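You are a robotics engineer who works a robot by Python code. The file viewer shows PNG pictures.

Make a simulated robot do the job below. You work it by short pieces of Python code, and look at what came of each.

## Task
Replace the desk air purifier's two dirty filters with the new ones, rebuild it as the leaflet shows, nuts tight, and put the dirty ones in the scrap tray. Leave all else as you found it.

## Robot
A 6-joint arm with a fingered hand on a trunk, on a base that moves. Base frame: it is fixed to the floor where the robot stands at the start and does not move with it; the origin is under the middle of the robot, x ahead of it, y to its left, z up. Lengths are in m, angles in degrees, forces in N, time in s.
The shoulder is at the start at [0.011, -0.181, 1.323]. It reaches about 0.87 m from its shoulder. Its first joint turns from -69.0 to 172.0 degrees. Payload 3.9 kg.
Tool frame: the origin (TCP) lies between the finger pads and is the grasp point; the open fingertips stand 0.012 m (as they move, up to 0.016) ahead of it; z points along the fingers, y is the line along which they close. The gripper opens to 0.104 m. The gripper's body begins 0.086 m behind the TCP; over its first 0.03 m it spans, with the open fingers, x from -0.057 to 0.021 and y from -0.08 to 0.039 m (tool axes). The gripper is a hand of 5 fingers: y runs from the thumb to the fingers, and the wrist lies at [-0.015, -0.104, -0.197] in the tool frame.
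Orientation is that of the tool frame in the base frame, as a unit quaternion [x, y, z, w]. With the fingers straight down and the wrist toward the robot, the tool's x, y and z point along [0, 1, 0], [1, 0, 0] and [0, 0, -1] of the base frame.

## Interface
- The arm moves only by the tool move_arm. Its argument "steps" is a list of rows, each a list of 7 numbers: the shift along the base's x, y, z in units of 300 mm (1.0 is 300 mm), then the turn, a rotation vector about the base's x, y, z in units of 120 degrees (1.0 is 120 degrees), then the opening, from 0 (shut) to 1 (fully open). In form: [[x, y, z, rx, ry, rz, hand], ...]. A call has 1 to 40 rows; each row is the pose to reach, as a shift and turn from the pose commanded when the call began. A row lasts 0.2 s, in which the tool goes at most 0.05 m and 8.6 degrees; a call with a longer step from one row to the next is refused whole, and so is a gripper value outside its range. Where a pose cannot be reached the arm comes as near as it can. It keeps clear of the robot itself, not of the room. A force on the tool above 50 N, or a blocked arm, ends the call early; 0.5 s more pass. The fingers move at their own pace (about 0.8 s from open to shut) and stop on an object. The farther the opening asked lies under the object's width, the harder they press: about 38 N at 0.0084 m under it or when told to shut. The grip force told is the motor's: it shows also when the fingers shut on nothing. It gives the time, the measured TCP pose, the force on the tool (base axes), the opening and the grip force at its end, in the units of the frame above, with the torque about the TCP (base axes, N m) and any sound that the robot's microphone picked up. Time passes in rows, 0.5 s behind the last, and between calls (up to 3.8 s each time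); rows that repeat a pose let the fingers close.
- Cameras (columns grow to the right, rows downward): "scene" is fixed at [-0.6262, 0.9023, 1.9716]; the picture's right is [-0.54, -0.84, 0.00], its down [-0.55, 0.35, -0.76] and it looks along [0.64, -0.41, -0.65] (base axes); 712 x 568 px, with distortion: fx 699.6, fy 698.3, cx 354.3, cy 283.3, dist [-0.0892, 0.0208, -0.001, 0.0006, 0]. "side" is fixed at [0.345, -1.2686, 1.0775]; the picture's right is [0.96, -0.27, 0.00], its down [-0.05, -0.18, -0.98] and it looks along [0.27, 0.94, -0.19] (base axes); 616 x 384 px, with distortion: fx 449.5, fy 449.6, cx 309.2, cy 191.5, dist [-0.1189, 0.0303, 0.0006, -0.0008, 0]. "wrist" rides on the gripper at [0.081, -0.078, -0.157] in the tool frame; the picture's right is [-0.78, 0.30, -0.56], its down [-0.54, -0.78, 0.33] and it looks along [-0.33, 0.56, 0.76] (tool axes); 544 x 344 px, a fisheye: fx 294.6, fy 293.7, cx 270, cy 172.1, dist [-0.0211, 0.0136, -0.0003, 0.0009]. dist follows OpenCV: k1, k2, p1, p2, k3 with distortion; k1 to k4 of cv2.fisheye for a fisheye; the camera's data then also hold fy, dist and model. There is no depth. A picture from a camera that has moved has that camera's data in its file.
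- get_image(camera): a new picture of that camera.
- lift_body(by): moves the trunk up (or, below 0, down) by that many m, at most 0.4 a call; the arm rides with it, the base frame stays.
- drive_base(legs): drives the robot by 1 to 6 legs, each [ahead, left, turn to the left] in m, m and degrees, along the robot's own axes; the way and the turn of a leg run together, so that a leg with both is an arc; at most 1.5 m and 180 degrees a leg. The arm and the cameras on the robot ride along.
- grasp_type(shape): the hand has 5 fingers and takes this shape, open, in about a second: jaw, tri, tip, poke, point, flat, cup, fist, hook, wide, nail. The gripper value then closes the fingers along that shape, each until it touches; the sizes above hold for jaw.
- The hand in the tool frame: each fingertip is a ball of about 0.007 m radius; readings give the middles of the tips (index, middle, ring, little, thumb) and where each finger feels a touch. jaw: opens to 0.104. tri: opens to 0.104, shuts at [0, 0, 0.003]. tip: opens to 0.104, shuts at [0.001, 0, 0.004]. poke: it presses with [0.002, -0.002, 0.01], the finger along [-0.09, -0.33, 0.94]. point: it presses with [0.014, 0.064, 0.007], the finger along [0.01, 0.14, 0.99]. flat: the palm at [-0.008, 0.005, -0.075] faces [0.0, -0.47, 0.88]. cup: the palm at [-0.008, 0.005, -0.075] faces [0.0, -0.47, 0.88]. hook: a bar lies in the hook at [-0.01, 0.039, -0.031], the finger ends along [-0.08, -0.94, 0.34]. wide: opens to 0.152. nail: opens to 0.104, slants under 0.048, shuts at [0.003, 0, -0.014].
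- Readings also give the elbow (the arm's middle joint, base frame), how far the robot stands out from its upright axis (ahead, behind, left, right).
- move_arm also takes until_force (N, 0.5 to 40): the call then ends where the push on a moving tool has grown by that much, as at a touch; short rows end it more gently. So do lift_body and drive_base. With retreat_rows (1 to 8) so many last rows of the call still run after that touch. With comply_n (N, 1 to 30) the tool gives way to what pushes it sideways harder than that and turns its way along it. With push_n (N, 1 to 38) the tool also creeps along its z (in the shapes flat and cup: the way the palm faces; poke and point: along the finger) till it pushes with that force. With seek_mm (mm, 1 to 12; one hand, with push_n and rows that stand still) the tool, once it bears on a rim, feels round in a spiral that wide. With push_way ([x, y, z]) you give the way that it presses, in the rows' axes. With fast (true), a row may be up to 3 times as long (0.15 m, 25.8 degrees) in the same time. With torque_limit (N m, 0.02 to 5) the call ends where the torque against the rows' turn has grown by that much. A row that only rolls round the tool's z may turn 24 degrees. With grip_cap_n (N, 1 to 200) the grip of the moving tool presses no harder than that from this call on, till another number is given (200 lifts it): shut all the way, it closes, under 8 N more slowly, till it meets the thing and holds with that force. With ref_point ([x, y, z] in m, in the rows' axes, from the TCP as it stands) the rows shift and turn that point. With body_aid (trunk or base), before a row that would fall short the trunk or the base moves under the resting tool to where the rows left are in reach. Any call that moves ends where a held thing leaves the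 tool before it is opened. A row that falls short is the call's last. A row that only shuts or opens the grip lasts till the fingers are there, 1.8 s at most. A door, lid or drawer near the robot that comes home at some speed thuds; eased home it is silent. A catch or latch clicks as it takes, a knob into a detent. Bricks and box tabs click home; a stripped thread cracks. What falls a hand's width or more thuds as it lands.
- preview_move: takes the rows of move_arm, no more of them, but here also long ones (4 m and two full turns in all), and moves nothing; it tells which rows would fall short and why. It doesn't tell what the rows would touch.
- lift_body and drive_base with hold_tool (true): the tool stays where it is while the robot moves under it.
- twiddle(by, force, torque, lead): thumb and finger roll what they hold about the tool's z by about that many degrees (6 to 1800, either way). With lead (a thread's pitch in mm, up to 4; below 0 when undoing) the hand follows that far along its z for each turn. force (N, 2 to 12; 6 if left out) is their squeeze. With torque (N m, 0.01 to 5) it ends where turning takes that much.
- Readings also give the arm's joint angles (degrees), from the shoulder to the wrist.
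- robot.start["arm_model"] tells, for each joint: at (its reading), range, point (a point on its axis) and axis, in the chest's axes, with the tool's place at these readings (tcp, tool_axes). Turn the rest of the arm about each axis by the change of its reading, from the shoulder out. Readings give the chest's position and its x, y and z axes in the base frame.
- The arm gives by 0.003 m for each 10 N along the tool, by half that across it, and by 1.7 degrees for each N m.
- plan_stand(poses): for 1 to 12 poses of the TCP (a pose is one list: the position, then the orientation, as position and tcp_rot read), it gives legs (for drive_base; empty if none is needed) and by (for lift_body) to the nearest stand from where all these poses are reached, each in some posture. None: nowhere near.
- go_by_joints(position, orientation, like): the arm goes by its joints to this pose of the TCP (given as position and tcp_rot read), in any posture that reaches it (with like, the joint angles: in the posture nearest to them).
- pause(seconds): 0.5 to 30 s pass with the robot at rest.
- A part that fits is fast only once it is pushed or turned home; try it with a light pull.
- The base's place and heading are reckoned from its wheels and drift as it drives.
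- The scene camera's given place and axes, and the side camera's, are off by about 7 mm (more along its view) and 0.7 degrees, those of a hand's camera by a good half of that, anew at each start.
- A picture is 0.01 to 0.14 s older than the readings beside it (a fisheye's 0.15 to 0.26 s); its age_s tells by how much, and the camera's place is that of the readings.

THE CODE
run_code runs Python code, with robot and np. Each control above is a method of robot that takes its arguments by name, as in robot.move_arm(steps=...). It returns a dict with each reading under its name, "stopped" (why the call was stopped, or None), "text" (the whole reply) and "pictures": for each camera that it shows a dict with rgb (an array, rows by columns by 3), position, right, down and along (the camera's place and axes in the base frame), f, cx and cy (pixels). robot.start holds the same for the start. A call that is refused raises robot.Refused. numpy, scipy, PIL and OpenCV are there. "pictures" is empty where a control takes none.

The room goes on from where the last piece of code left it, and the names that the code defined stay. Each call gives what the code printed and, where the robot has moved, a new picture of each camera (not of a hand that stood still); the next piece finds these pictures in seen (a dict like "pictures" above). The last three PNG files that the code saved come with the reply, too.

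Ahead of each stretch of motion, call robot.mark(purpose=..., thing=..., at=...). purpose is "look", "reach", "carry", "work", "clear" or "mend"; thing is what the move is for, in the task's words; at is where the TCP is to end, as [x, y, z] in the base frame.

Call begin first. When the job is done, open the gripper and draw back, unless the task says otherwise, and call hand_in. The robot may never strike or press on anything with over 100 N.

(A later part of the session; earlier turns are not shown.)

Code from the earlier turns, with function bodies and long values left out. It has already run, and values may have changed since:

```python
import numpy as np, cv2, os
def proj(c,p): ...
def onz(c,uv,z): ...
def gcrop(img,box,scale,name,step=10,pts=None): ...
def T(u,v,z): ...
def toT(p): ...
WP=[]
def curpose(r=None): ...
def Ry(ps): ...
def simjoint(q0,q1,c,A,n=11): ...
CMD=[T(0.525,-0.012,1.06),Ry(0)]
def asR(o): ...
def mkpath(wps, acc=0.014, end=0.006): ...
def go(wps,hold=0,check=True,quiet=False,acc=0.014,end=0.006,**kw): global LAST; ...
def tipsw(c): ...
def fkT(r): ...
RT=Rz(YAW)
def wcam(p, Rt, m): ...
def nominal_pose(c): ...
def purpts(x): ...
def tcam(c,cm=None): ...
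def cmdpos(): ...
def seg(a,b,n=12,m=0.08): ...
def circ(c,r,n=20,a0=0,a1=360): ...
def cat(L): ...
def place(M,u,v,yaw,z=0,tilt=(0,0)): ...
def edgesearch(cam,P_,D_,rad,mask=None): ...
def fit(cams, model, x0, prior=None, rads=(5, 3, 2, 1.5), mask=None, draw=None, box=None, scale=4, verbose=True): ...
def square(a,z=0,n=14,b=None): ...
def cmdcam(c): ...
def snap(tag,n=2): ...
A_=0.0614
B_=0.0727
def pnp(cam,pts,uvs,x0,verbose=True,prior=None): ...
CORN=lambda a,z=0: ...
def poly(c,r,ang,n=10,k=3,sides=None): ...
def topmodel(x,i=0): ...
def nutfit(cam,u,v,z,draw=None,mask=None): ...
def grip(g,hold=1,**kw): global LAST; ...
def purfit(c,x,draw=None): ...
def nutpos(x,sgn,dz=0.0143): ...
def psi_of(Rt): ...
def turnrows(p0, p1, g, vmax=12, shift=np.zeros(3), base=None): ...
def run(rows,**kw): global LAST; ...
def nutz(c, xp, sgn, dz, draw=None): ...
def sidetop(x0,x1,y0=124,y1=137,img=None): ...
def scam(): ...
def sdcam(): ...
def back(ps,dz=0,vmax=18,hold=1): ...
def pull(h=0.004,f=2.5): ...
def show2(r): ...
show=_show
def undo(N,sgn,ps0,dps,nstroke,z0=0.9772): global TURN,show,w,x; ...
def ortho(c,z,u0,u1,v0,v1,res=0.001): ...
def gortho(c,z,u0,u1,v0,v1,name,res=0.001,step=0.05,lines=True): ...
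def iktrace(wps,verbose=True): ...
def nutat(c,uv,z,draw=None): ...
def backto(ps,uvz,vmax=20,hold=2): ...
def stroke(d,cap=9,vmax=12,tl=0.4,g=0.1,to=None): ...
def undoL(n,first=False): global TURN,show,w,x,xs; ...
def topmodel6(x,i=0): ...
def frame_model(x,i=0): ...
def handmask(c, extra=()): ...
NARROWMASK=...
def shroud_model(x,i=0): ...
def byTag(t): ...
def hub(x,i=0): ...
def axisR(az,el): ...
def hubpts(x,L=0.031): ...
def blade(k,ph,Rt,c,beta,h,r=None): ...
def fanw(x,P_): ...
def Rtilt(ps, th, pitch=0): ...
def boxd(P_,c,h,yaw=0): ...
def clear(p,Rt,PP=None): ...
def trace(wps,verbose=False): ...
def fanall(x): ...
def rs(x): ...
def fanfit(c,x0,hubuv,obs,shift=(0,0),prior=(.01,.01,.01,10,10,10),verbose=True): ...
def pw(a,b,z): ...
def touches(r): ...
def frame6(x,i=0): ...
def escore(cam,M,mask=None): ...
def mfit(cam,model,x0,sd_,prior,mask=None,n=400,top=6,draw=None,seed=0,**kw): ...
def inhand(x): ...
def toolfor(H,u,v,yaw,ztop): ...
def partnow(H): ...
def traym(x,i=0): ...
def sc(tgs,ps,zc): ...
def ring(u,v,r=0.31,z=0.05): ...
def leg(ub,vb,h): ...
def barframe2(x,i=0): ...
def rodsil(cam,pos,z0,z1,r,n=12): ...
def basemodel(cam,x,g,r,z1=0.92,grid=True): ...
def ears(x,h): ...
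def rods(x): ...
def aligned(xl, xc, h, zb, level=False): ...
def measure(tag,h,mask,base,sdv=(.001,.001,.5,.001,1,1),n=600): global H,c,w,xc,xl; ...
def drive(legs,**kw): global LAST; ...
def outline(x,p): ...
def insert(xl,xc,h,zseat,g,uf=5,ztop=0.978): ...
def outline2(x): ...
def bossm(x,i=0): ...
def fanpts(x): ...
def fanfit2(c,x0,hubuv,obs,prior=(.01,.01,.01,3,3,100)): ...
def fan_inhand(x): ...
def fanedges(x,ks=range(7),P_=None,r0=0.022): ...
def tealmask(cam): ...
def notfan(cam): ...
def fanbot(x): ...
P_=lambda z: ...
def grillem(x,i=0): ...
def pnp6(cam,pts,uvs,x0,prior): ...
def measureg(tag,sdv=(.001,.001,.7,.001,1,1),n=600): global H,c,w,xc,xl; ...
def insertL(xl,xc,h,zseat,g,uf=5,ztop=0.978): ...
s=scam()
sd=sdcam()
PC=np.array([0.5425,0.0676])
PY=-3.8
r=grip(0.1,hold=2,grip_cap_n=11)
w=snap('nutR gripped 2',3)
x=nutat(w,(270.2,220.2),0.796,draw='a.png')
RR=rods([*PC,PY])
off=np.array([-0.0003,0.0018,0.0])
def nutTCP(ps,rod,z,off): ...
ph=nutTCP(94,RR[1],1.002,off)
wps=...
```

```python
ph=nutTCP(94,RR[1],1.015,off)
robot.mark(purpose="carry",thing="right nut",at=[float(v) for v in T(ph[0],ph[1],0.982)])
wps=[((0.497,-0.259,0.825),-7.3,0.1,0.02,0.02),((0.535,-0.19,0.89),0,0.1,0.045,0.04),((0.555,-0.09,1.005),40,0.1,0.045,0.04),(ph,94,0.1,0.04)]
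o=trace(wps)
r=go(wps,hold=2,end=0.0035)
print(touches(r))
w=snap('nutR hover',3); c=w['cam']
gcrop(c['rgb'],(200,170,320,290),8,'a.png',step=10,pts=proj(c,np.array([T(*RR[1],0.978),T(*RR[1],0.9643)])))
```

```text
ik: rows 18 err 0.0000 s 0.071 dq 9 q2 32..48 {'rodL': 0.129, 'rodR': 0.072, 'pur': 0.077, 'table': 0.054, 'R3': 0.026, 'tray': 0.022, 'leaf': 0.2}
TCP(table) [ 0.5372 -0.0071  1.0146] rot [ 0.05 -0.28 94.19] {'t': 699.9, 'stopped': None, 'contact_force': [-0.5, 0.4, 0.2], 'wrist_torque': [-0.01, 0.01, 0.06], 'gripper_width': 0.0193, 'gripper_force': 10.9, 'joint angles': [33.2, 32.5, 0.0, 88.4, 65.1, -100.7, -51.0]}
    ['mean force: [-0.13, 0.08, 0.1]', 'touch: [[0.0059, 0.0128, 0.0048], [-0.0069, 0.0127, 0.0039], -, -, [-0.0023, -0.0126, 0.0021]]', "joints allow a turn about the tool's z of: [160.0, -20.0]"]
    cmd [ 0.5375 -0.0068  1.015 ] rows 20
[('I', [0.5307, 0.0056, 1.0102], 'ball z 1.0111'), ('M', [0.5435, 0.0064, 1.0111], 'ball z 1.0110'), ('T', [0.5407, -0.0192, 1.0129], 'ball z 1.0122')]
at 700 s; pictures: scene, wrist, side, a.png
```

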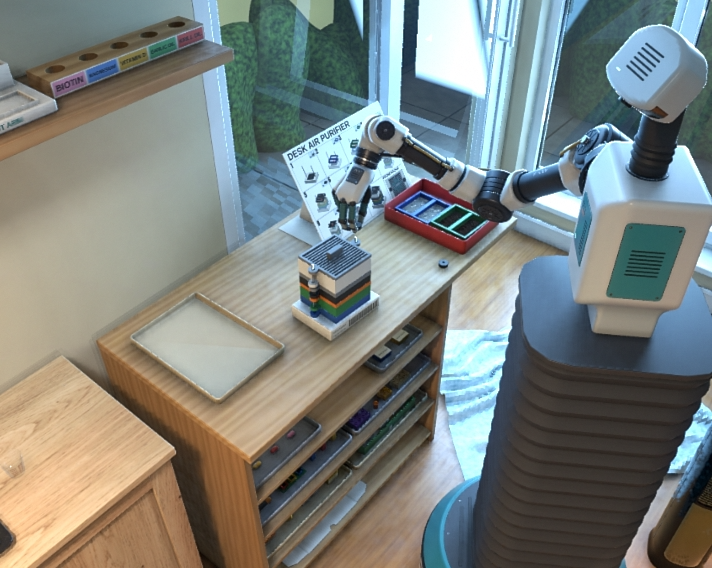

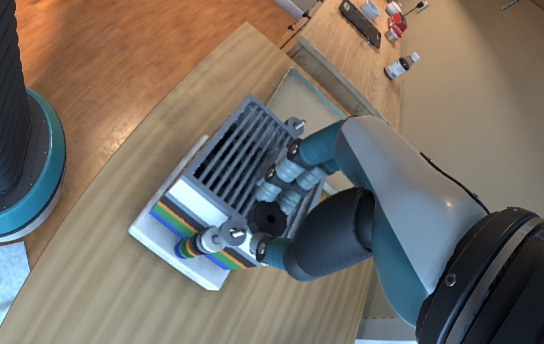

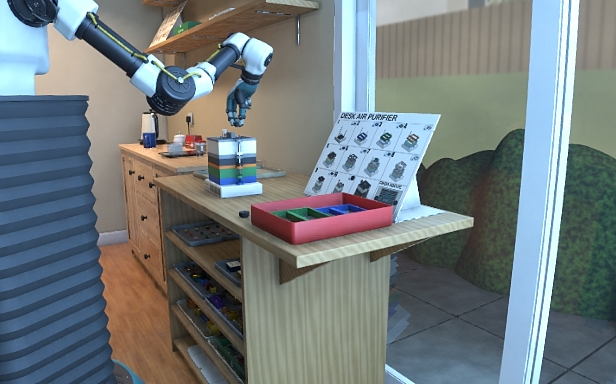

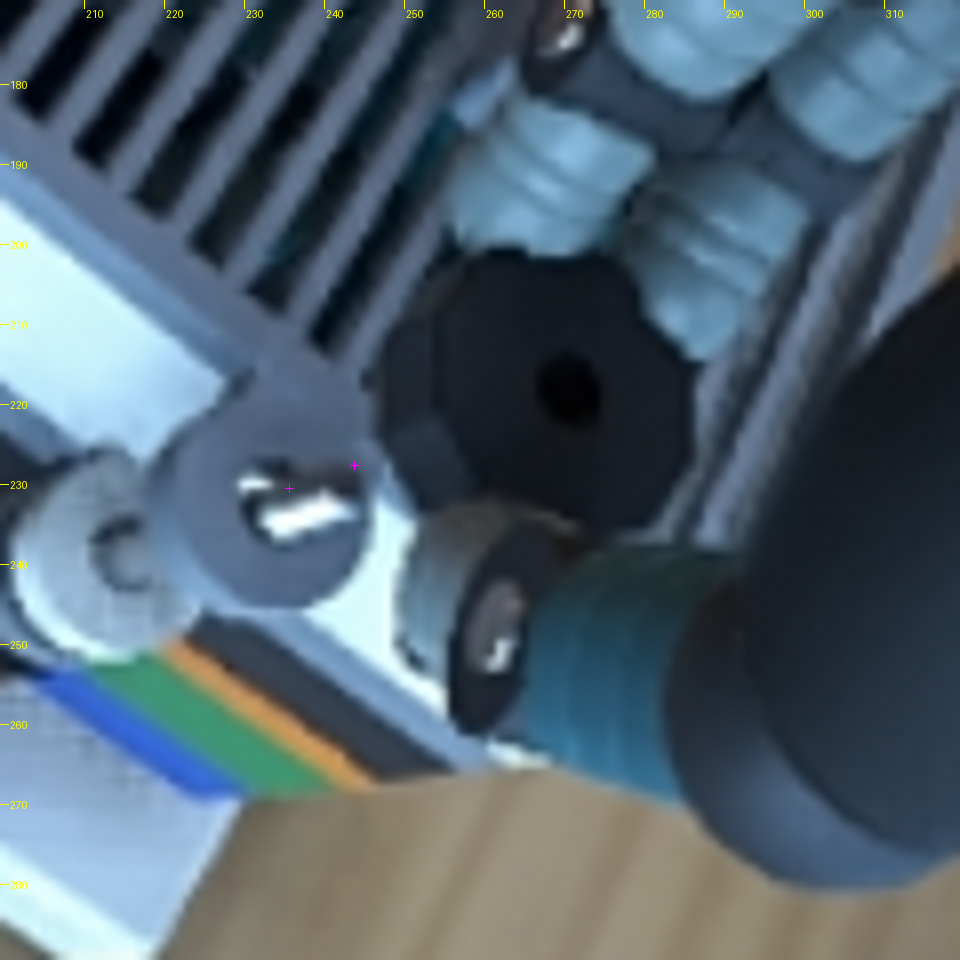

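```python
w=snap('nutR hover',6); c=w['cam']
g_=(255*(np.clip(c['rgb']/255.,0,1)**0.6)).astype(np.uint8)
gcrop(g_,(215,205,265,250),20,'a.png',step=5)
def grille2(x,i=0):
    M=cat([square(A_),circ((0,-B_,0),0.0042,12),circ((0,-B_,0),0.0122,14,180,360),circ((0,B_,0),0.0122,10,0,180)])
    return place(M,x[0],x[1],x[2],x[3])
xg=mfit(c,grille2,[*PC,PY,0.964],(.0015,.0015,.5,.0005),[.01,.01,3,.0005],NARROWMASK,n=300,draw='b.png')
print(rods(xg))
x=nutat(w,(270.2,218.4),1.016,draw='c.png'); print((T(x[0],x[1],1.016)-CMD[0])@CMD[1])
```

```text
score 5.76 fit n 53 med 0.28 inl 0.77 x [ 0.5421  0.0666 -4.0676  0.963 ]
[[ 0.5473  0.1391]
 [ 0.537  -0.0059]]
  nut [ 0.5375 -0.0054  9.3136  0.014   0.0032] 0.33
[-0.0001  0.0013 -0.001 ]
at 700 s; pictures: a.png, b.png, c.png
```

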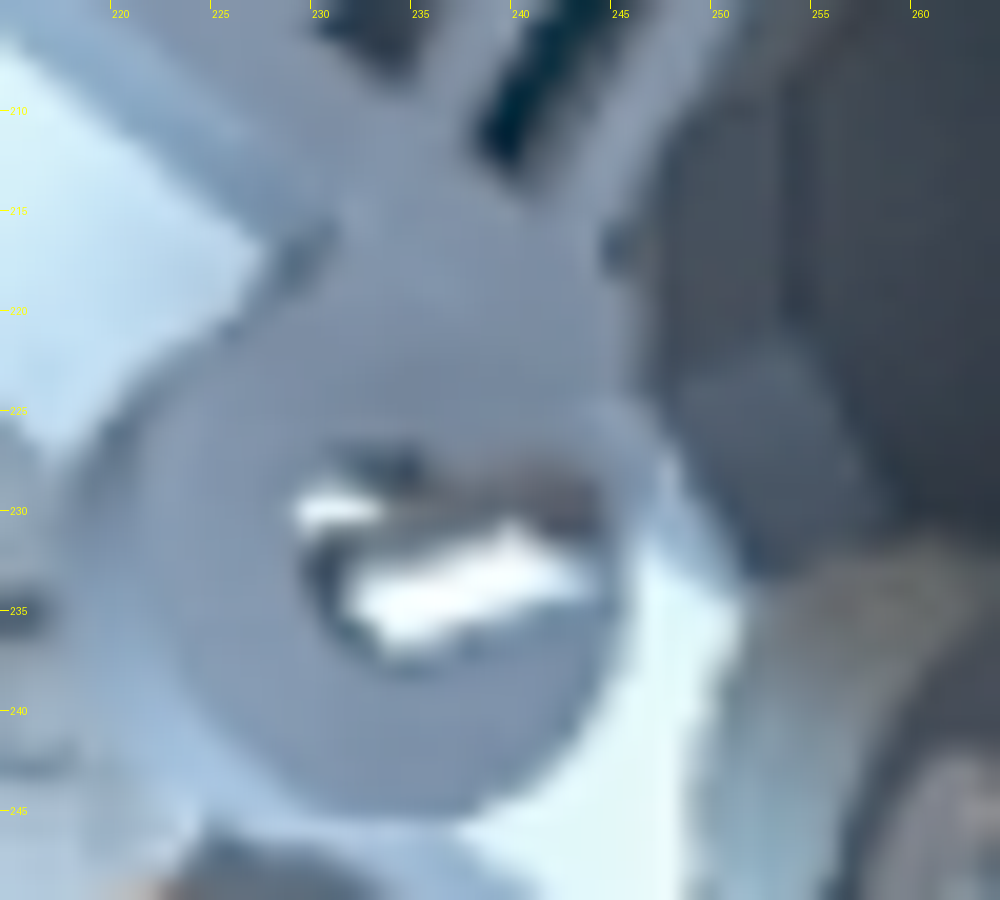

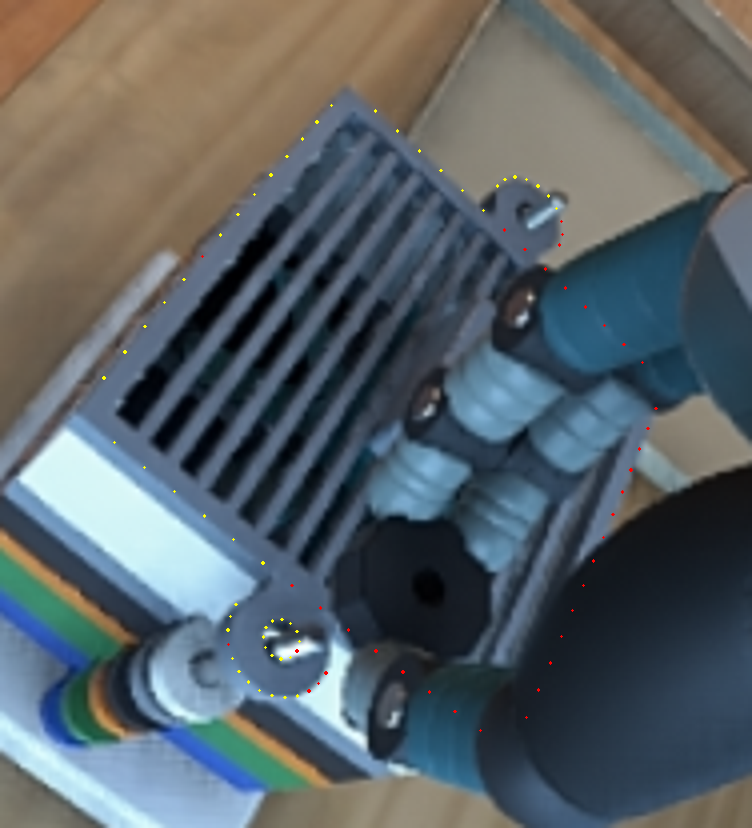

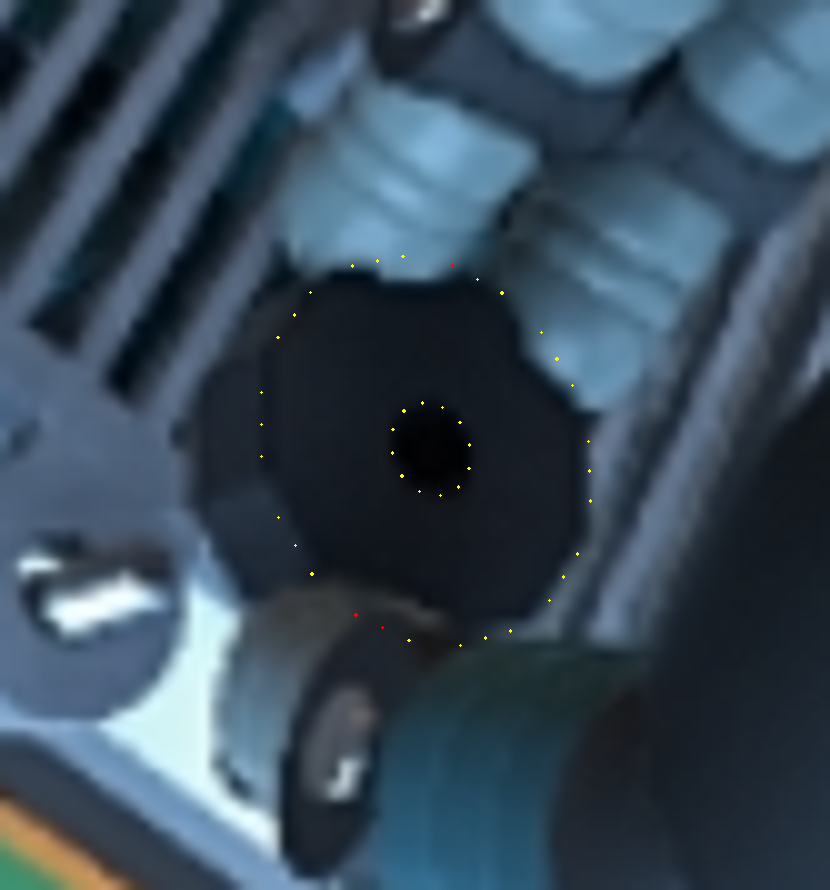

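```python
for uv,z in (((241.7,230.6),0.977),((241.7,230.6),0.978),((234.3,233.4),0.963),((234.3,233.4),0.964)):
    print(toT(onz(c,uv,z)[0]))
def rodm(x,i=0):
    P_=[];D_=[]
    ctr=T(x[0],x[1],0.97); d=ctr-np.array(c['position']); n=np.cross(d,[0,0,1]); n/=np.linalg.norm(n)
    for s_ in (1,-1):
        for z in np.linspace(0.966,0.976,6): P_.append(T(x[0],x[1],z)+s_*n*0.003); D_.append([0,0,1.])
    return np.array(P_),np.array(D_)
a=toT(onz(c,(241.7,230.6),0.977)[0])
pts=np.r_[proj(c,rodm(a)[0]),proj(c,place(circ((0,0,0),0.003,12),a[0],a[1],0,0.977)[0])]
gcrop(g_,(215,205,265,250),20,'a.png',step=5,pts=pts)
print(toT(curpose()[0]),toT(CMD[0]))
```

```text
[ 0.5375 -0.0076  0.977 ]
[ 0.5371 -0.008   0.978 ]
[ 0.5381 -0.0072  0.963 ]
[ 0.5378 -0.0077  0.964 ]
[ 0.5372 -0.0071  1.0146] [ 0.5375 -0.0068  1.015 ]
at 700 s; pictures: a.png
```

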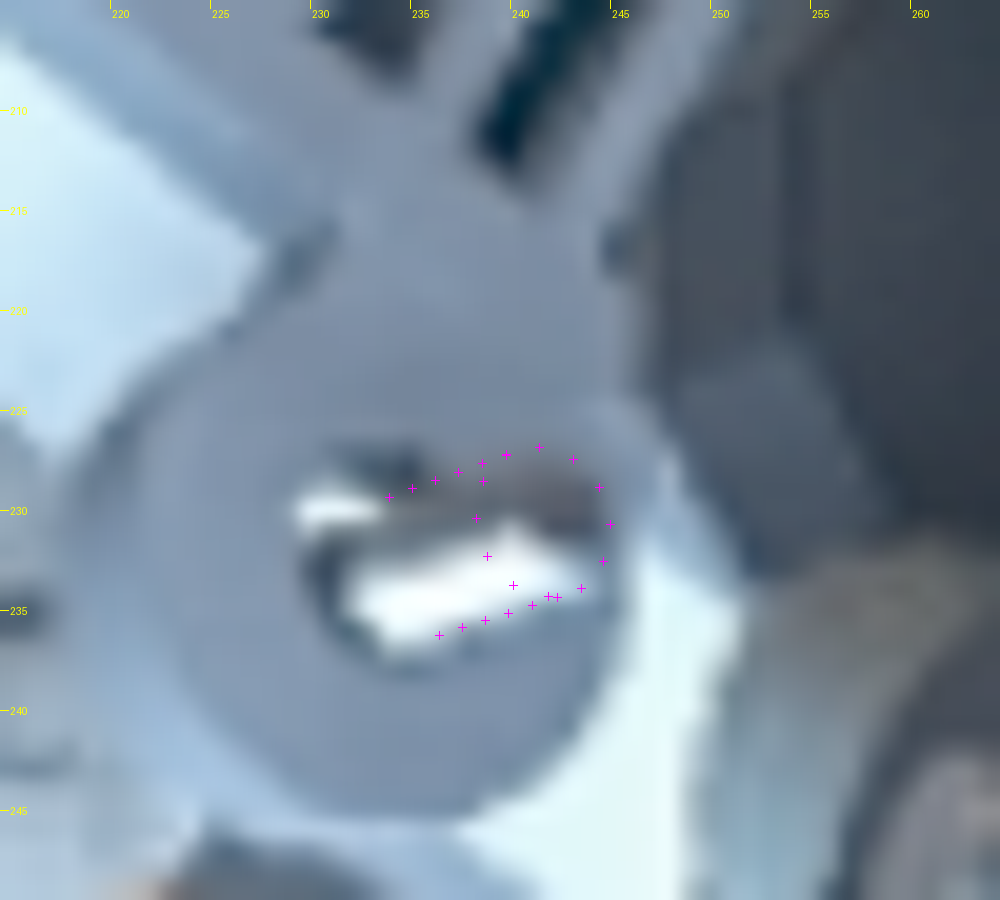

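```python
rodR=np.array([0.5376,-0.0071]); off=np.array([-0.0001,0.0013,0])
pa=nutTCP(94,rodR,0.995,off); pb=nutTCP(94,rodR,0.979,off)
r=go([(pa,94,0.1,0.008,0.0005),(pb,94,0.1,0.002)],until_force=3,end=0.002)
print(touches(r))
w=snap('nutR on',3); c=w['cam']
gcrop(c['rgb'],(200,170,320,290),8,'a.png',step=10)
```

```text
TCP(table) [ 0.5387 -0.0082  0.9816] rot [ 0.15 -0.21 94.19] {'t': 703.0, 'stopped': "stopped in row 11: the force on the tool changed by as much as was asked; the commanded pose now lies on the row's line, as far along as the tool got", 'contact_force': [0.5, 1.9, -1.5], 'wrist_torque': [-0.02, 0.0, 0.01], 'gripper_width': 0.0191, 'gripper_force': 11.2, 'joint angles': [31.3, 31.2, 0.0, 85.1, 63.3, -97.7, -54.9]}
    ['touch: [[0.0055, 0.0133, 0.0039], [-0.0063, 0.0127, 0.004], -, -, [-0.001, -0.0123, 0.0026]]', "joints allow a turn about the tool's z of: [170.0, -30.0]", "stopped in row 11: the force on the tool changed by as much as was asked; the commanded pose now lies on the row's line, as far along as the tool got"]
    cmd [ 0.5377 -0.0082  0.9809] rows 11
[('I', [0.5313, 0.0047, 0.977], 'ball z 0.9770'), ('M', [0.5431, 0.0049, 0.9769], 'ball z 0.9769'), ('T', [0.5396, -0.0204, 0.9783], 'ball z 0.9777')]
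at 703 s; pictures: scene, wrist, side, a.png
```

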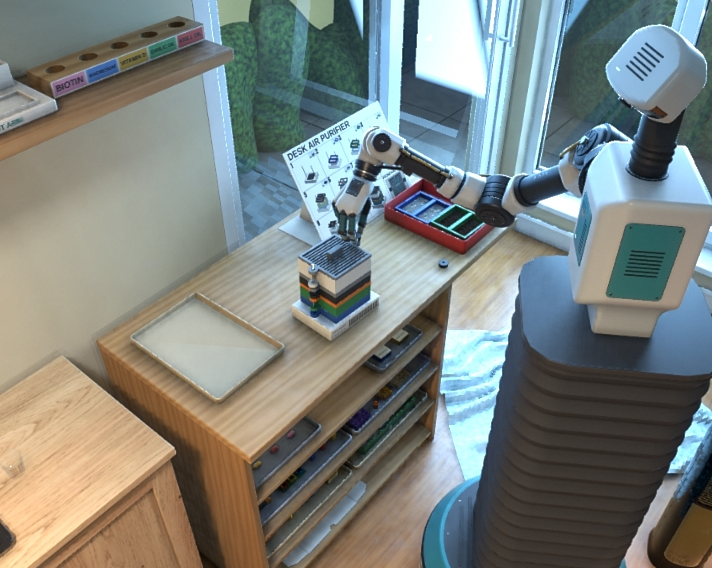

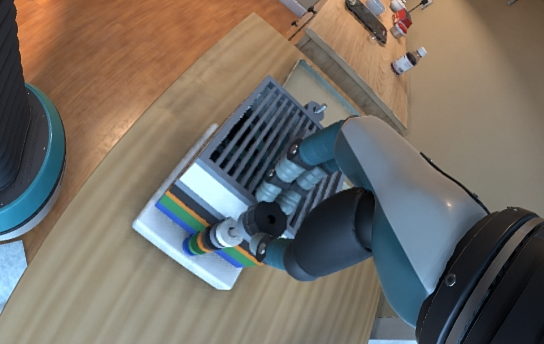

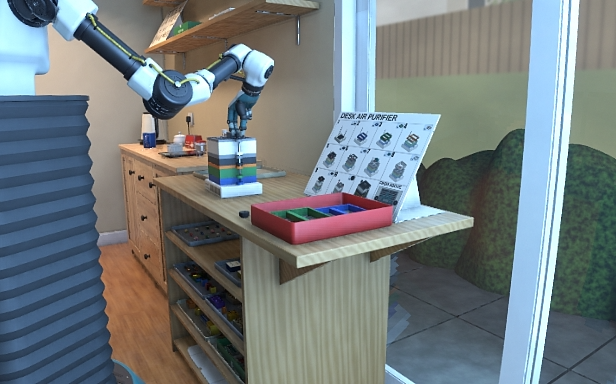

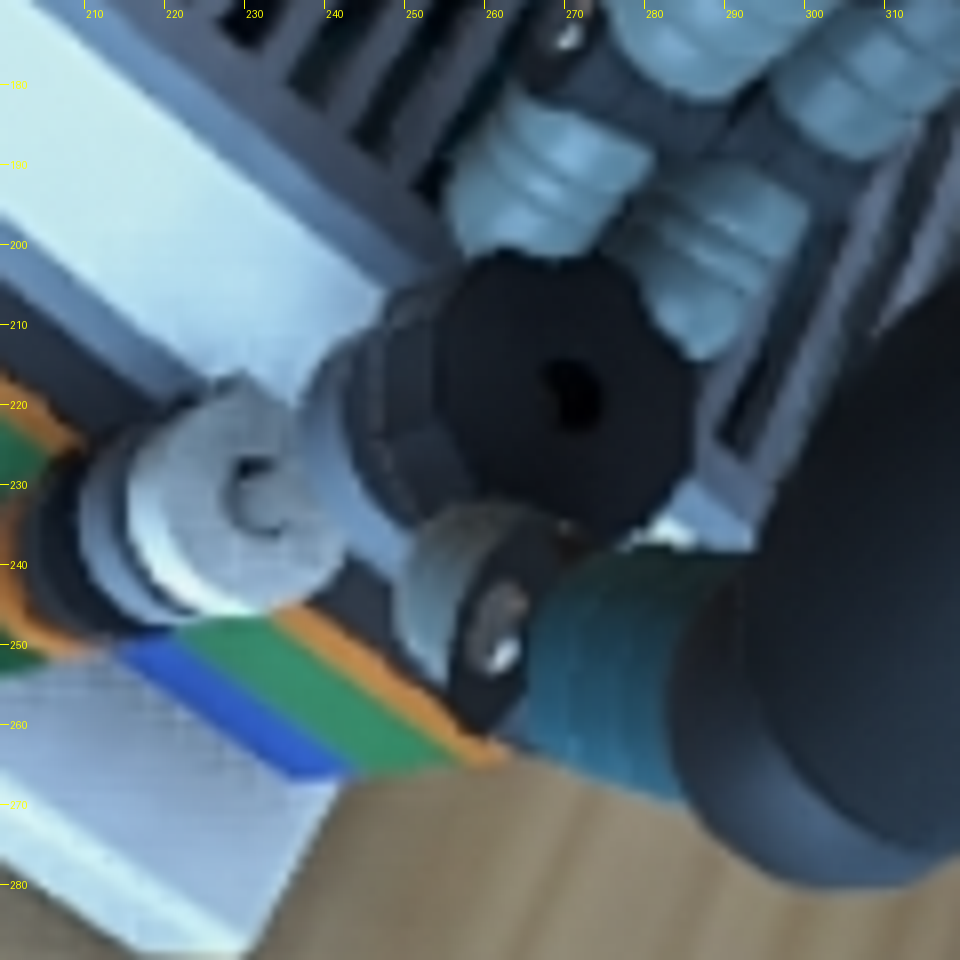

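```python
x=nutat(w,(270.8,218.8),0.982,draw='c.png'); print((T(x[0],x[1],0.982)-CMD[0])@CMD[1])
r=robot.pause(seconds=0.5); LAST=r; show(r)
print(RT.T@np.array(r['contact_force']))
```

```text
nut [ 0.5378 -0.0072  8.0187  0.0141  0.0033] 0.31
[-0.0001  0.001  -0.0011]
TCP(table) [ 0.5386 -0.0081  0.9816] rot [ 0.05 -0.28 94.19] {'t': 703.5, 'stopped': None, 'contact_force': [2.1, 1.0, -0.6], 'wrist_torque': [0.07, 0.0, 0.03], 'gripper_width': 0.0191, 'gripper_force': 10.8, 'joint angles': [31.1, 31.3, 0.0, 85.5, 63.3, -97.6, -54.7]}
    ['mean force: [1.43, 1.33, -1.08]', 'touch: [[0.006, 0.0129, 0.0038], [-0.0064, 0.0132, 0.0036], -, -, [-0.0016, -0.012, 0.0028]]']
[ 2.3041  0.3182 -0.6   ]
at 704 s; pictures: scene, wrist, side, c.png
```

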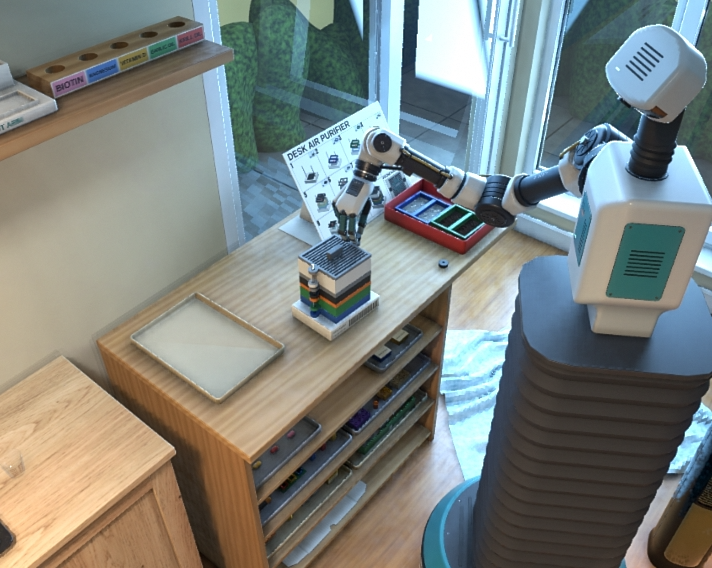

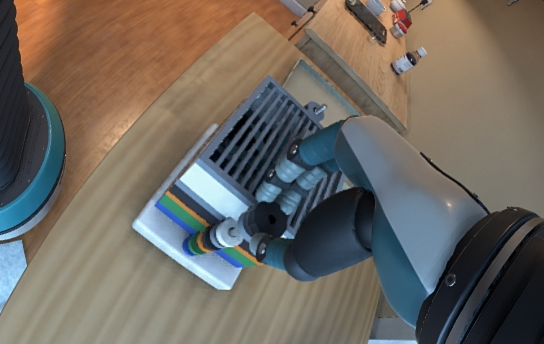

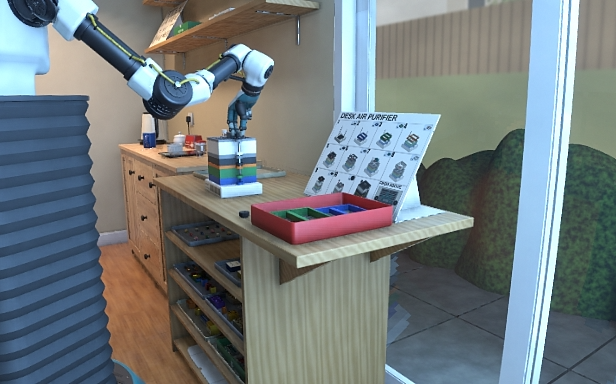

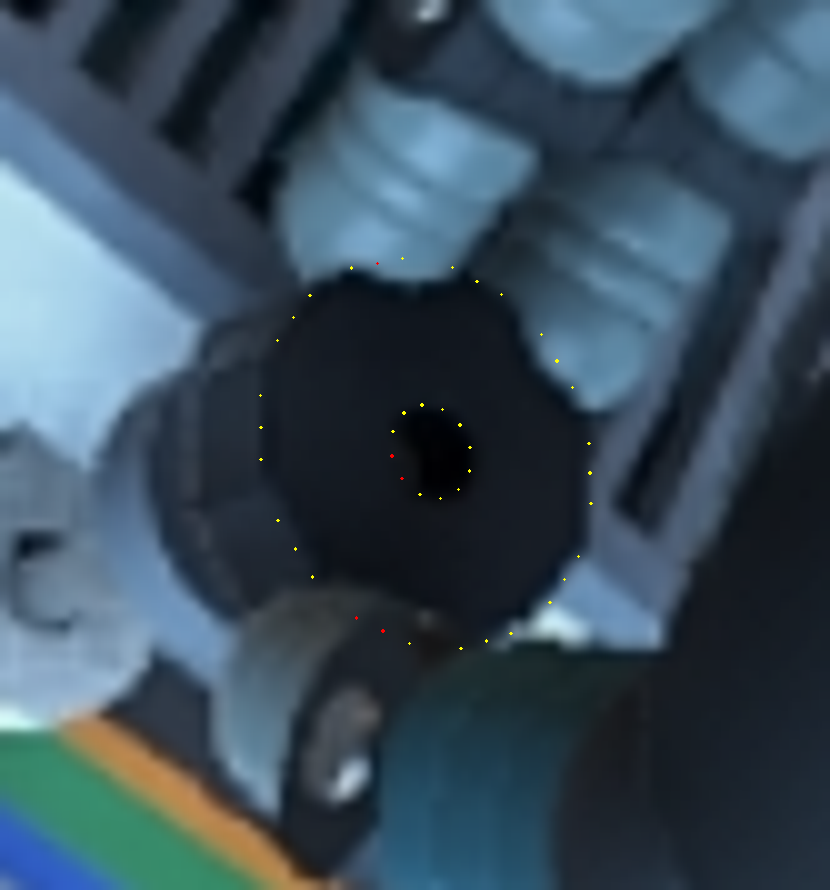

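```python
rodR=np.array([0.5381,-0.0070]); off=np.array([-0.0001,0.001,0])
robot.mark(purpose="work",thing="right nut",at=[float(v) for v in T(*rodR,0.9775)])
def axisrows(rod,ps1,z0,z1,off,g,vmax=12):
    ps0=psi_of(CMD[1]); d=ps1-ps0; n=int(np.ceil(abs(d)/vmax))+2
    w_=np.ones(n); w_[0]=w_[-1]=0.3; w_[1]=w_[-2]=0.75; s_=np.cumsum(w_)/w_.sum()
    return [list((T(*nutTCP(ps0+d*k,rod,z0+(z1-z0)*k,off))-CMD[0])/0.3)+[0,0,d*k/120,g] for k in s_]
rows=axisrows(rodR,-50,0.9802,0.9798,off,0.1,vmax=8)
r=run(rows+[rows[-1]]*2,torque_limit=0.2)
print(touches(r))
w=snap('s',3); x=nutat(w,(270.8,218.8),0.981,draw='c.png'); print((T(x[0],x[1],0.981)-CMD[0])@CMD[1],(x[2]-psi_of(CMD[1]))%36)
```

```text
TCP(table) [ 0.5386 -0.006   0.9807] rot [ -0.05  -0.33 -49.86] {'t': 708.0, 'stopped': None, 'contact_force': [0.8, 1.8, 0.8], 'wrist_torque': [0.03, 0.02, -0.02], 'gripper_width': 0.018, 'gripper_force': 11.0, 'joint angles': [31.0, 0.2, 0.0, 81.9, -37.8, -102.9, 69.5]}
    ['mean force: [0.63, 2.62, 1.56]', 'touch: [[0.0069, 0.0123, 0.0035], [-0.0072, 0.0136, 0.0044], -, -, [-0.0008, -0.0118, 0.0024]]', "joints allow a turn about the tool's z of: [30.0, -170.0]"]
    cmd [ 0.5375 -0.0062  0.9798] -50.0
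[('I', [0.5507, -0.0112, 0.9763], 'ball z 0.9759'), ('M', [0.5408, -0.0212, 0.9754], 'ball z 0.9758'), ('T', [0.5293, 0.0024, 0.9774], 'ball z 0.9766')]
  nut [ 0.5379 -0.0073  6.7006  0.0136  0.0032] 0.25
[-0.0005  0.0012 -0.0012] 20.700607775015484
at 708 s; pictures: scene, wrist, side, c.png
```

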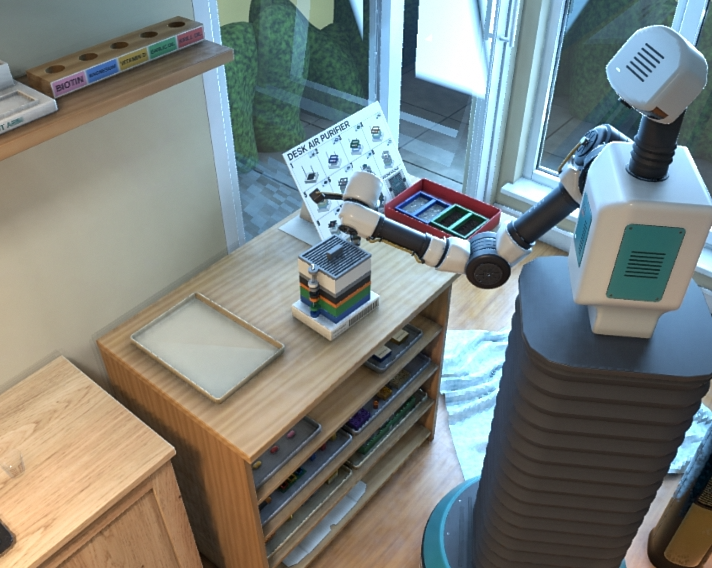

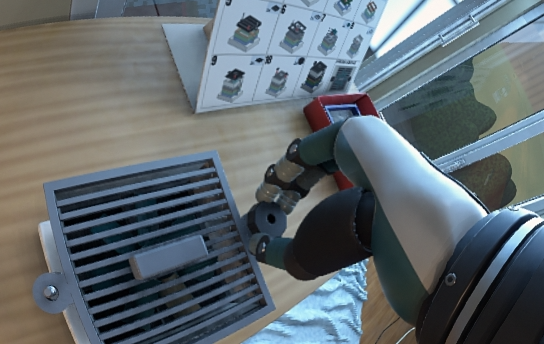

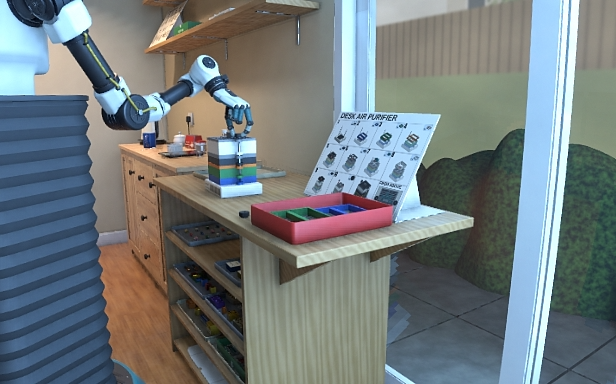

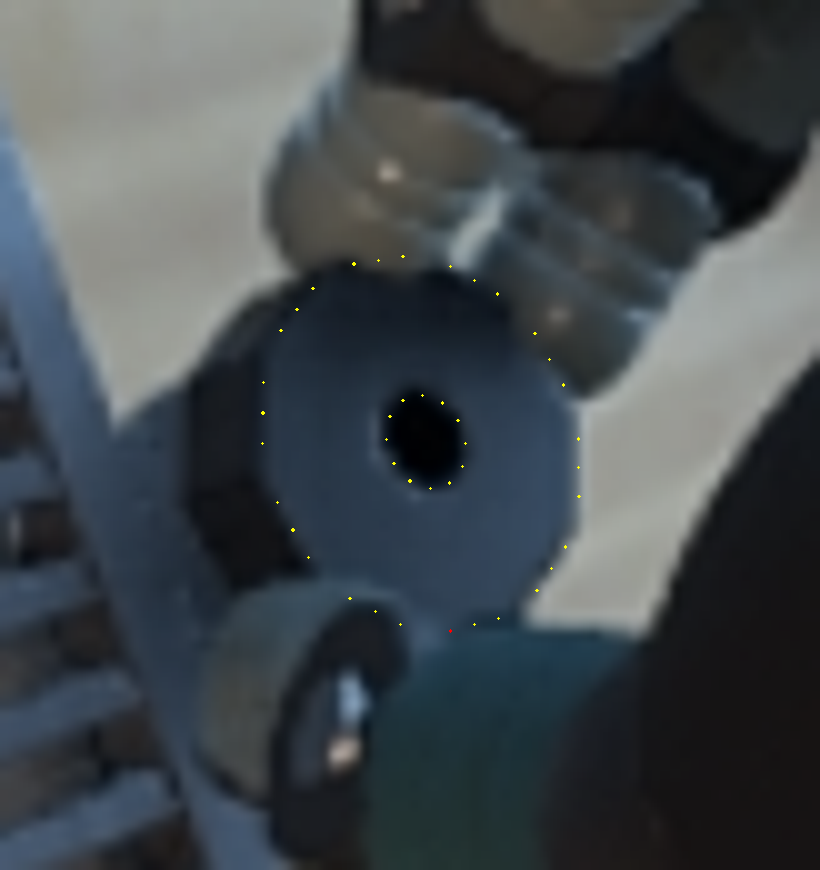

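```python
rodR=np.array([0.5383,-0.0067]); zN=0.9802; GO=0.40
def cycle(rod,z,hi,lo,cap=10,tl=0.11,vmax=14,chk=True):
    sh=T(*rod,z)-CMD[0]; d=hi-psi_of(CMD[1])
    r=run([[0,0,0,0,0,0,GO]]+turnrows(0,d,GO,22,sh)+[list(sh/0.3)+[0,0,d/120,GO]])
    if r['stopped']: return r
    tr=turnrows(0,lo-hi,0.1,vmax)
    for rw in tr: rw[2]=rw[5]*120/360*0.001/0.3
    r=run([[0,0,0,0,0,0,0.1]]+tr,grip_cap_n=cap,torque_limit=tl)
    if chk:
        w=snap('s',2); x=nutat(w,(270.8,218.8),CMD[0][2]+0.001); print('   off',((T(x[0],x[1],CMD[0][2]+0.001)-CMD[0])@CMD[1]).round(4),'F',(RT.T@np.array(r['contact_force'])).round(1),touches(r))
    return r
for k in range(2):
    r=cycle(rodR,zN,94,-50); zN-=0.0004
    if r['stopped']: break
```

```text
TCP(table) [ 0.538  -0.0073  0.9801] rot [ 0.23 -0.31 94.19] {'t': 711.3, 'stopped': None, 'contact_force': [0.0, 0.3, 0.0], 'wrist_torque': [-0.02, 0.01, 0.03], 'gripper_width': 0.0428, 'gripper_force': 0.0, 'joint angles': [31.3, 31.1, 0.0, 85.0, 63.2, -97.6, -55.0]}
    ["joints allow a turn about the tool's z of: [170.0, -30.0]"]
    cmd [ 0.5383 -0.0067  0.9802] 94.0
TCP(table) [ 0.5382 -0.007   0.9802] rot [ -0.05  -0.33 -50.11] {'t': 715.2, 'stopped': None, 'contact_force': [1.2, 4.0, -0.5], 'wrist_torque': [0.06, -0.03, 0.04], 'gripper_width': 0.0194, 'gripper_force': 10.0, 'joint angles': [30.9, 0.3, 0.0, 82.0, -37.8, -103.0, 69.6]}
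    ['touch: [[0.0075, 0.0116, 0.0047], [-0.0075, 0.0118, 0.0043], -, -, [-0.0009, -0.0129, 0.0029]]', "joints allow a turn about the tool's z of: [30.0, -170.0]"]
    cmd [ 0.5383 -0.0067  0.9798] -50.0
  nut [ 0.5383 -0.0071  7.5999  0.0137  0.0033] 0.24
   off [-0.0003  0.0003 -0.001 ] F [ 2.4  3.4 -0.5] [('I', [0.5515, -0.0108, 0.9751], 'ball z 0.9766'), ('M', [0.5401, -0.0206, 0.9755], 'ball z 0.9756'), ('T', [0.5293, 0.0026, 0.9769], 'ball z 0.9775')]
TCP(table) [ 0.5367 -0.0077  0.9807] rot [ 0.23 -0.31 94.3 ] {'t': 719.1, 'stopped': None, 'contact_force': [1.3, 0.3, -0.2], 'wrist_torque': [-0.02, -0.01, -0.01], 'gripper_width': 0.0416, 'gripper_force': 0.0, 'joint angles': [31.2, 31.2, 0.0, 85.1, 63.4, -97.6, -55.1]}
    ["joints allow a turn about the tool's z of: [170.0, -30.0]"]
    cmd [ 0.5383 -0.0067  0.9798] 94.0
TCP(table) [ 0.5388 -0.0053  0.9798] rot [ -0.36  -0.11 -50.11] {'t': 722.9, 'stopped': None, 'contact_force': [2.3, 4.0, 0.1], 'wrist_torque': [0.0, -0.02, 0.01], 'gripper_width': 0.0201, 'gripper_force': 10.2, 'joint angles': [31.1, 0.3, 0.0, 81.6, -37.8, -103.0, 69.7]}
    ['touch: [[0.0071, 0.0104, 0.0034], [-0.0073, 0.0117, 0.004], -, -, [-0.0007, -0.0144, 0.0036]]', "joints allow a turn about the tool's z of: [30.0, -170.0]"]
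    cmd [ 0.5383 -0.0067  0.9794] -50.0
  nut [ 0.5373 -0.008  14.8016  0.0137  0.0032] 0.27
   off [-0.0016  0.0004 -0.001 ] F [3.4 3.1 0.1] [('I', [0.5504, -0.0101, 0.976], 'ball z 0.9751'), ('M', [0.5402, -0.0204, 0.9754], 'ball z 0.9751'), ('T', [0.5285, 0.0039, 0.9758], 'ball z 0.9763')]
at 723 s; pictures: scene, wrist, side
```

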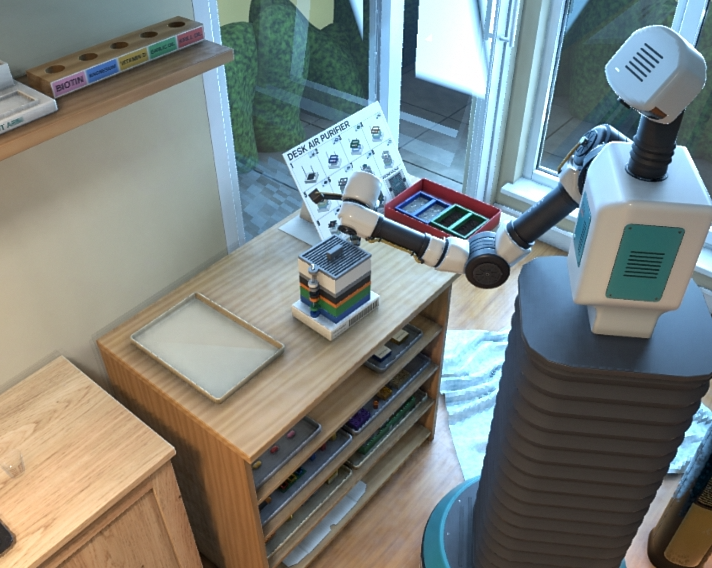

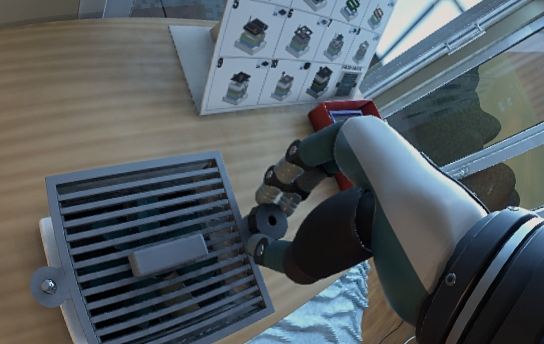

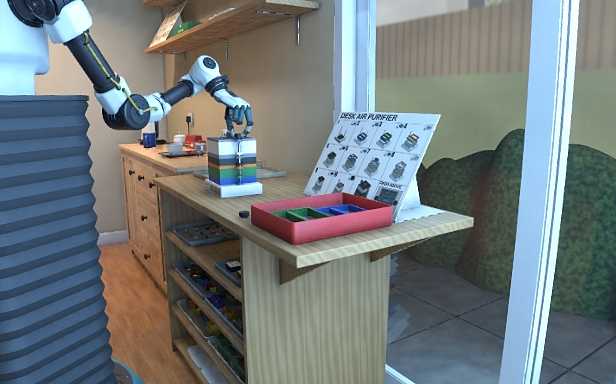

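```python
w=snap('s',4); c=w['cam']
def grille3(x,i=0):
    M=cat([square(A_),circ((0,B_,0),0.0122,14,0,180)])
    return place(M,x[0],x[1],x[2],x[3])
xg=mfit(c,grille3,[*PC,PY,0.9637],(.0015,.0015,.5,.0005),[.01,.01,3,.0003],NARROWMASK,n=300,draw='b.png'); print(rods(xg))
x=nutat(w,(270.8,218.8),0.9804,draw='c.png'); print((T(x[0],x[1],0.9804)-CMD[0])@CMD[1])
for q in WP[-6:]:
    if abs(psi_of(q['cmdR'])+50)<1:
        xg_=mfit(q['cam'],grille3,[*PC,PY,0.9637],(.0015,.0015,.5,.0005),[.01,.01,3,.0003],NARROWMASK,n=300); print(q['tag'],q['age_s'],rods(xg_)[1])
print(LAST['fingertips'])
```

```text
score 5.38 fit n 42 med 0.17 inl 0.93 x [ 0.5412  0.0672 -6.0549  0.9574]
[[ 0.5489  0.1395]
 [ 0.5336 -0.0051]]
  nut [ 0.5373 -0.008  14.2548  0.0138  0.0032] 0.27
[-0.0016  0.0004 -0.001 ]
score 5.3 fit n 49 med 0.26 inl 0.65 x [ 0.5421  0.0662 -4.0018  0.9648]
s 0.203 [ 0.537  -0.0064]
score 5.13 fit n 43 med 0.12 inl 0.86 x [ 0.5428  0.0671 -4.3834  0.965 ]
s 0.195 [ 0.5373 -0.0054]
score 5.25 fit n 47 med 0.26 inl 0.72 x [ 0.5439  0.0656 -5.7179  0.9657]
s 0.191 [ 0.5367 -0.0067]
score 5.38 fit n 42 med 0.17 inl 0.93 x [ 0.5412  0.0672 -6.0549  0.9574]
s 0.191 [ 0.5336 -0.0051]
[[0.0086, 0.0152, 0.0043], [-0.0087, 0.0155, 0.0043], [-0.0253, -0.0038, -0.0665], [-0.0363, -0.0049, -0.0701], [0.0012, -0.0189, 0.0031]]
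at 723 s; pictures: b.png, c.png
```

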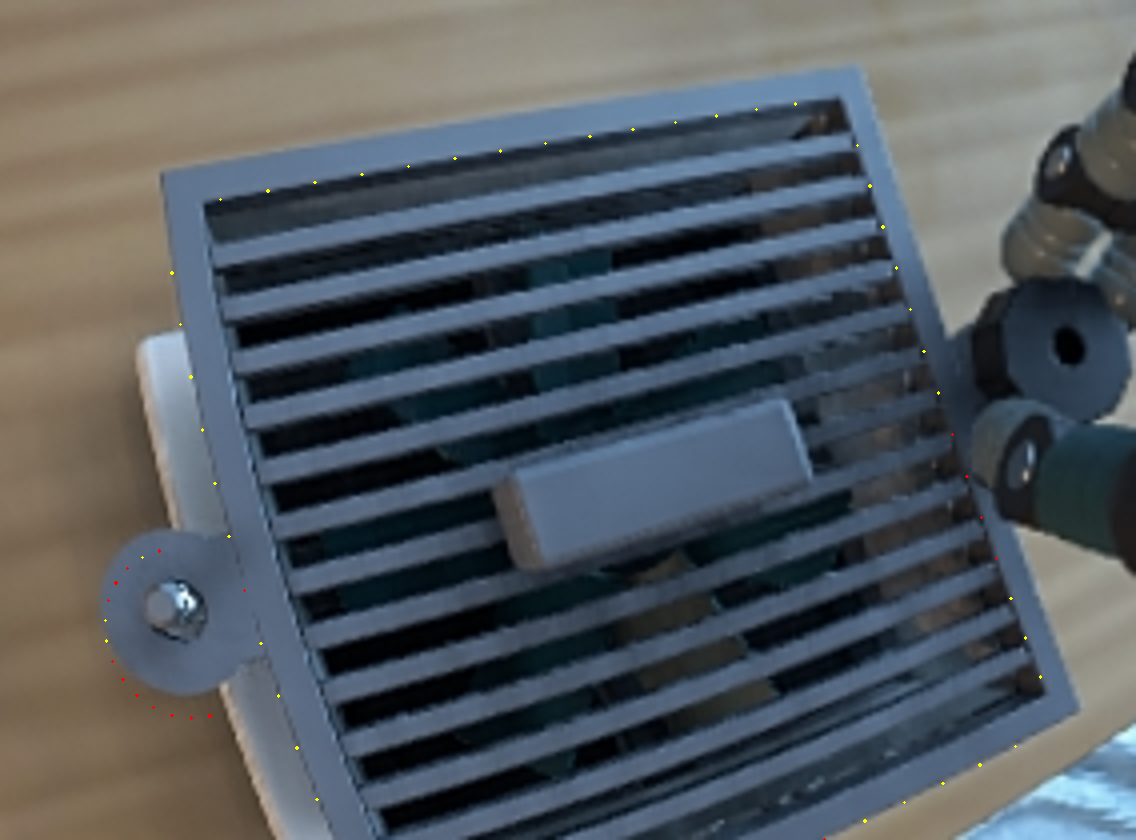

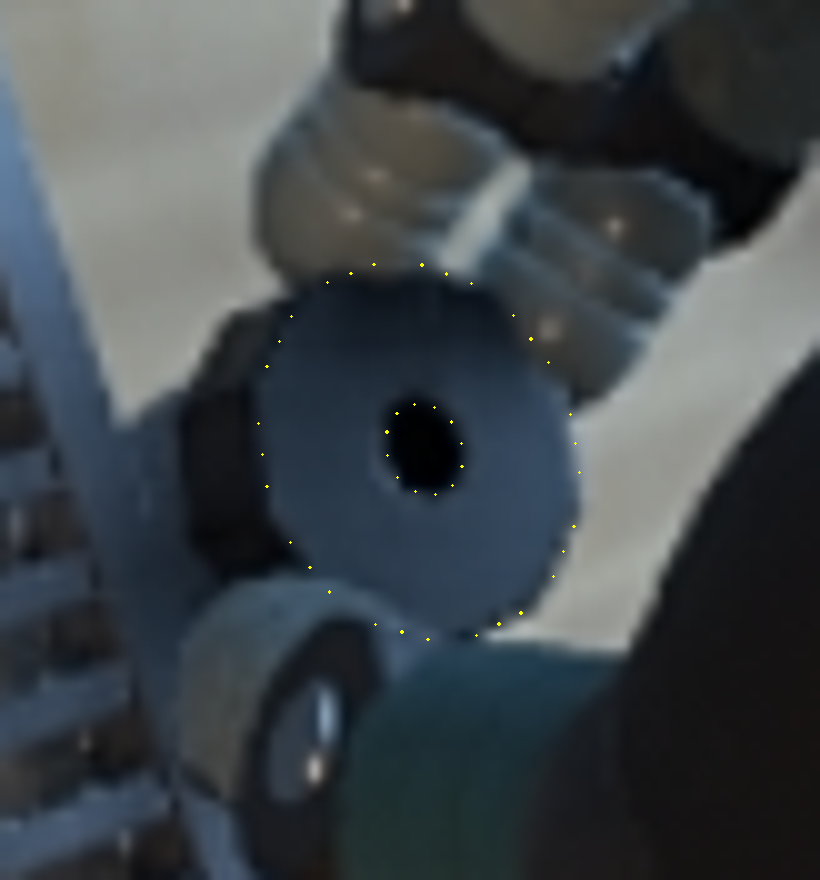

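```python
s2=scam()
a=s['rgb'].astype(float); b=s2['rgb'].astype(float)
im=np.stack([a.mean(2),b.mean(2),b.mean(2)],2).astype(np.uint8)
gcrop(im,(280,230,390,350),8,'a.png',step=20)
sd2=sdcam(); a=sd['rgb'].astype(float); b=sd2['rgb'].astype(float)
im=np.stack([a.mean(2),b.mean(2),b.mean(2)],2).astype(np.uint8)
gcrop(im,(195,115,275,205),10,'b.png',step=20)
qs=[q for q in WP[-6:] if abs(psi_of(q['cmdR'])+50)<1]
a=qs[0]['cam']['rgb'].astype(float); b=qs[-1]['cam']['rgb'].astype(float)
im=np.stack([a.mean(2),b.mean(2),b.mean(2)],2).astype(np.uint8)
gcrop(im,(20,120,320,344),3.5,'c.png',step=20)
```

```text
at 723 s; pictures: a.png, b.png, c.png
```

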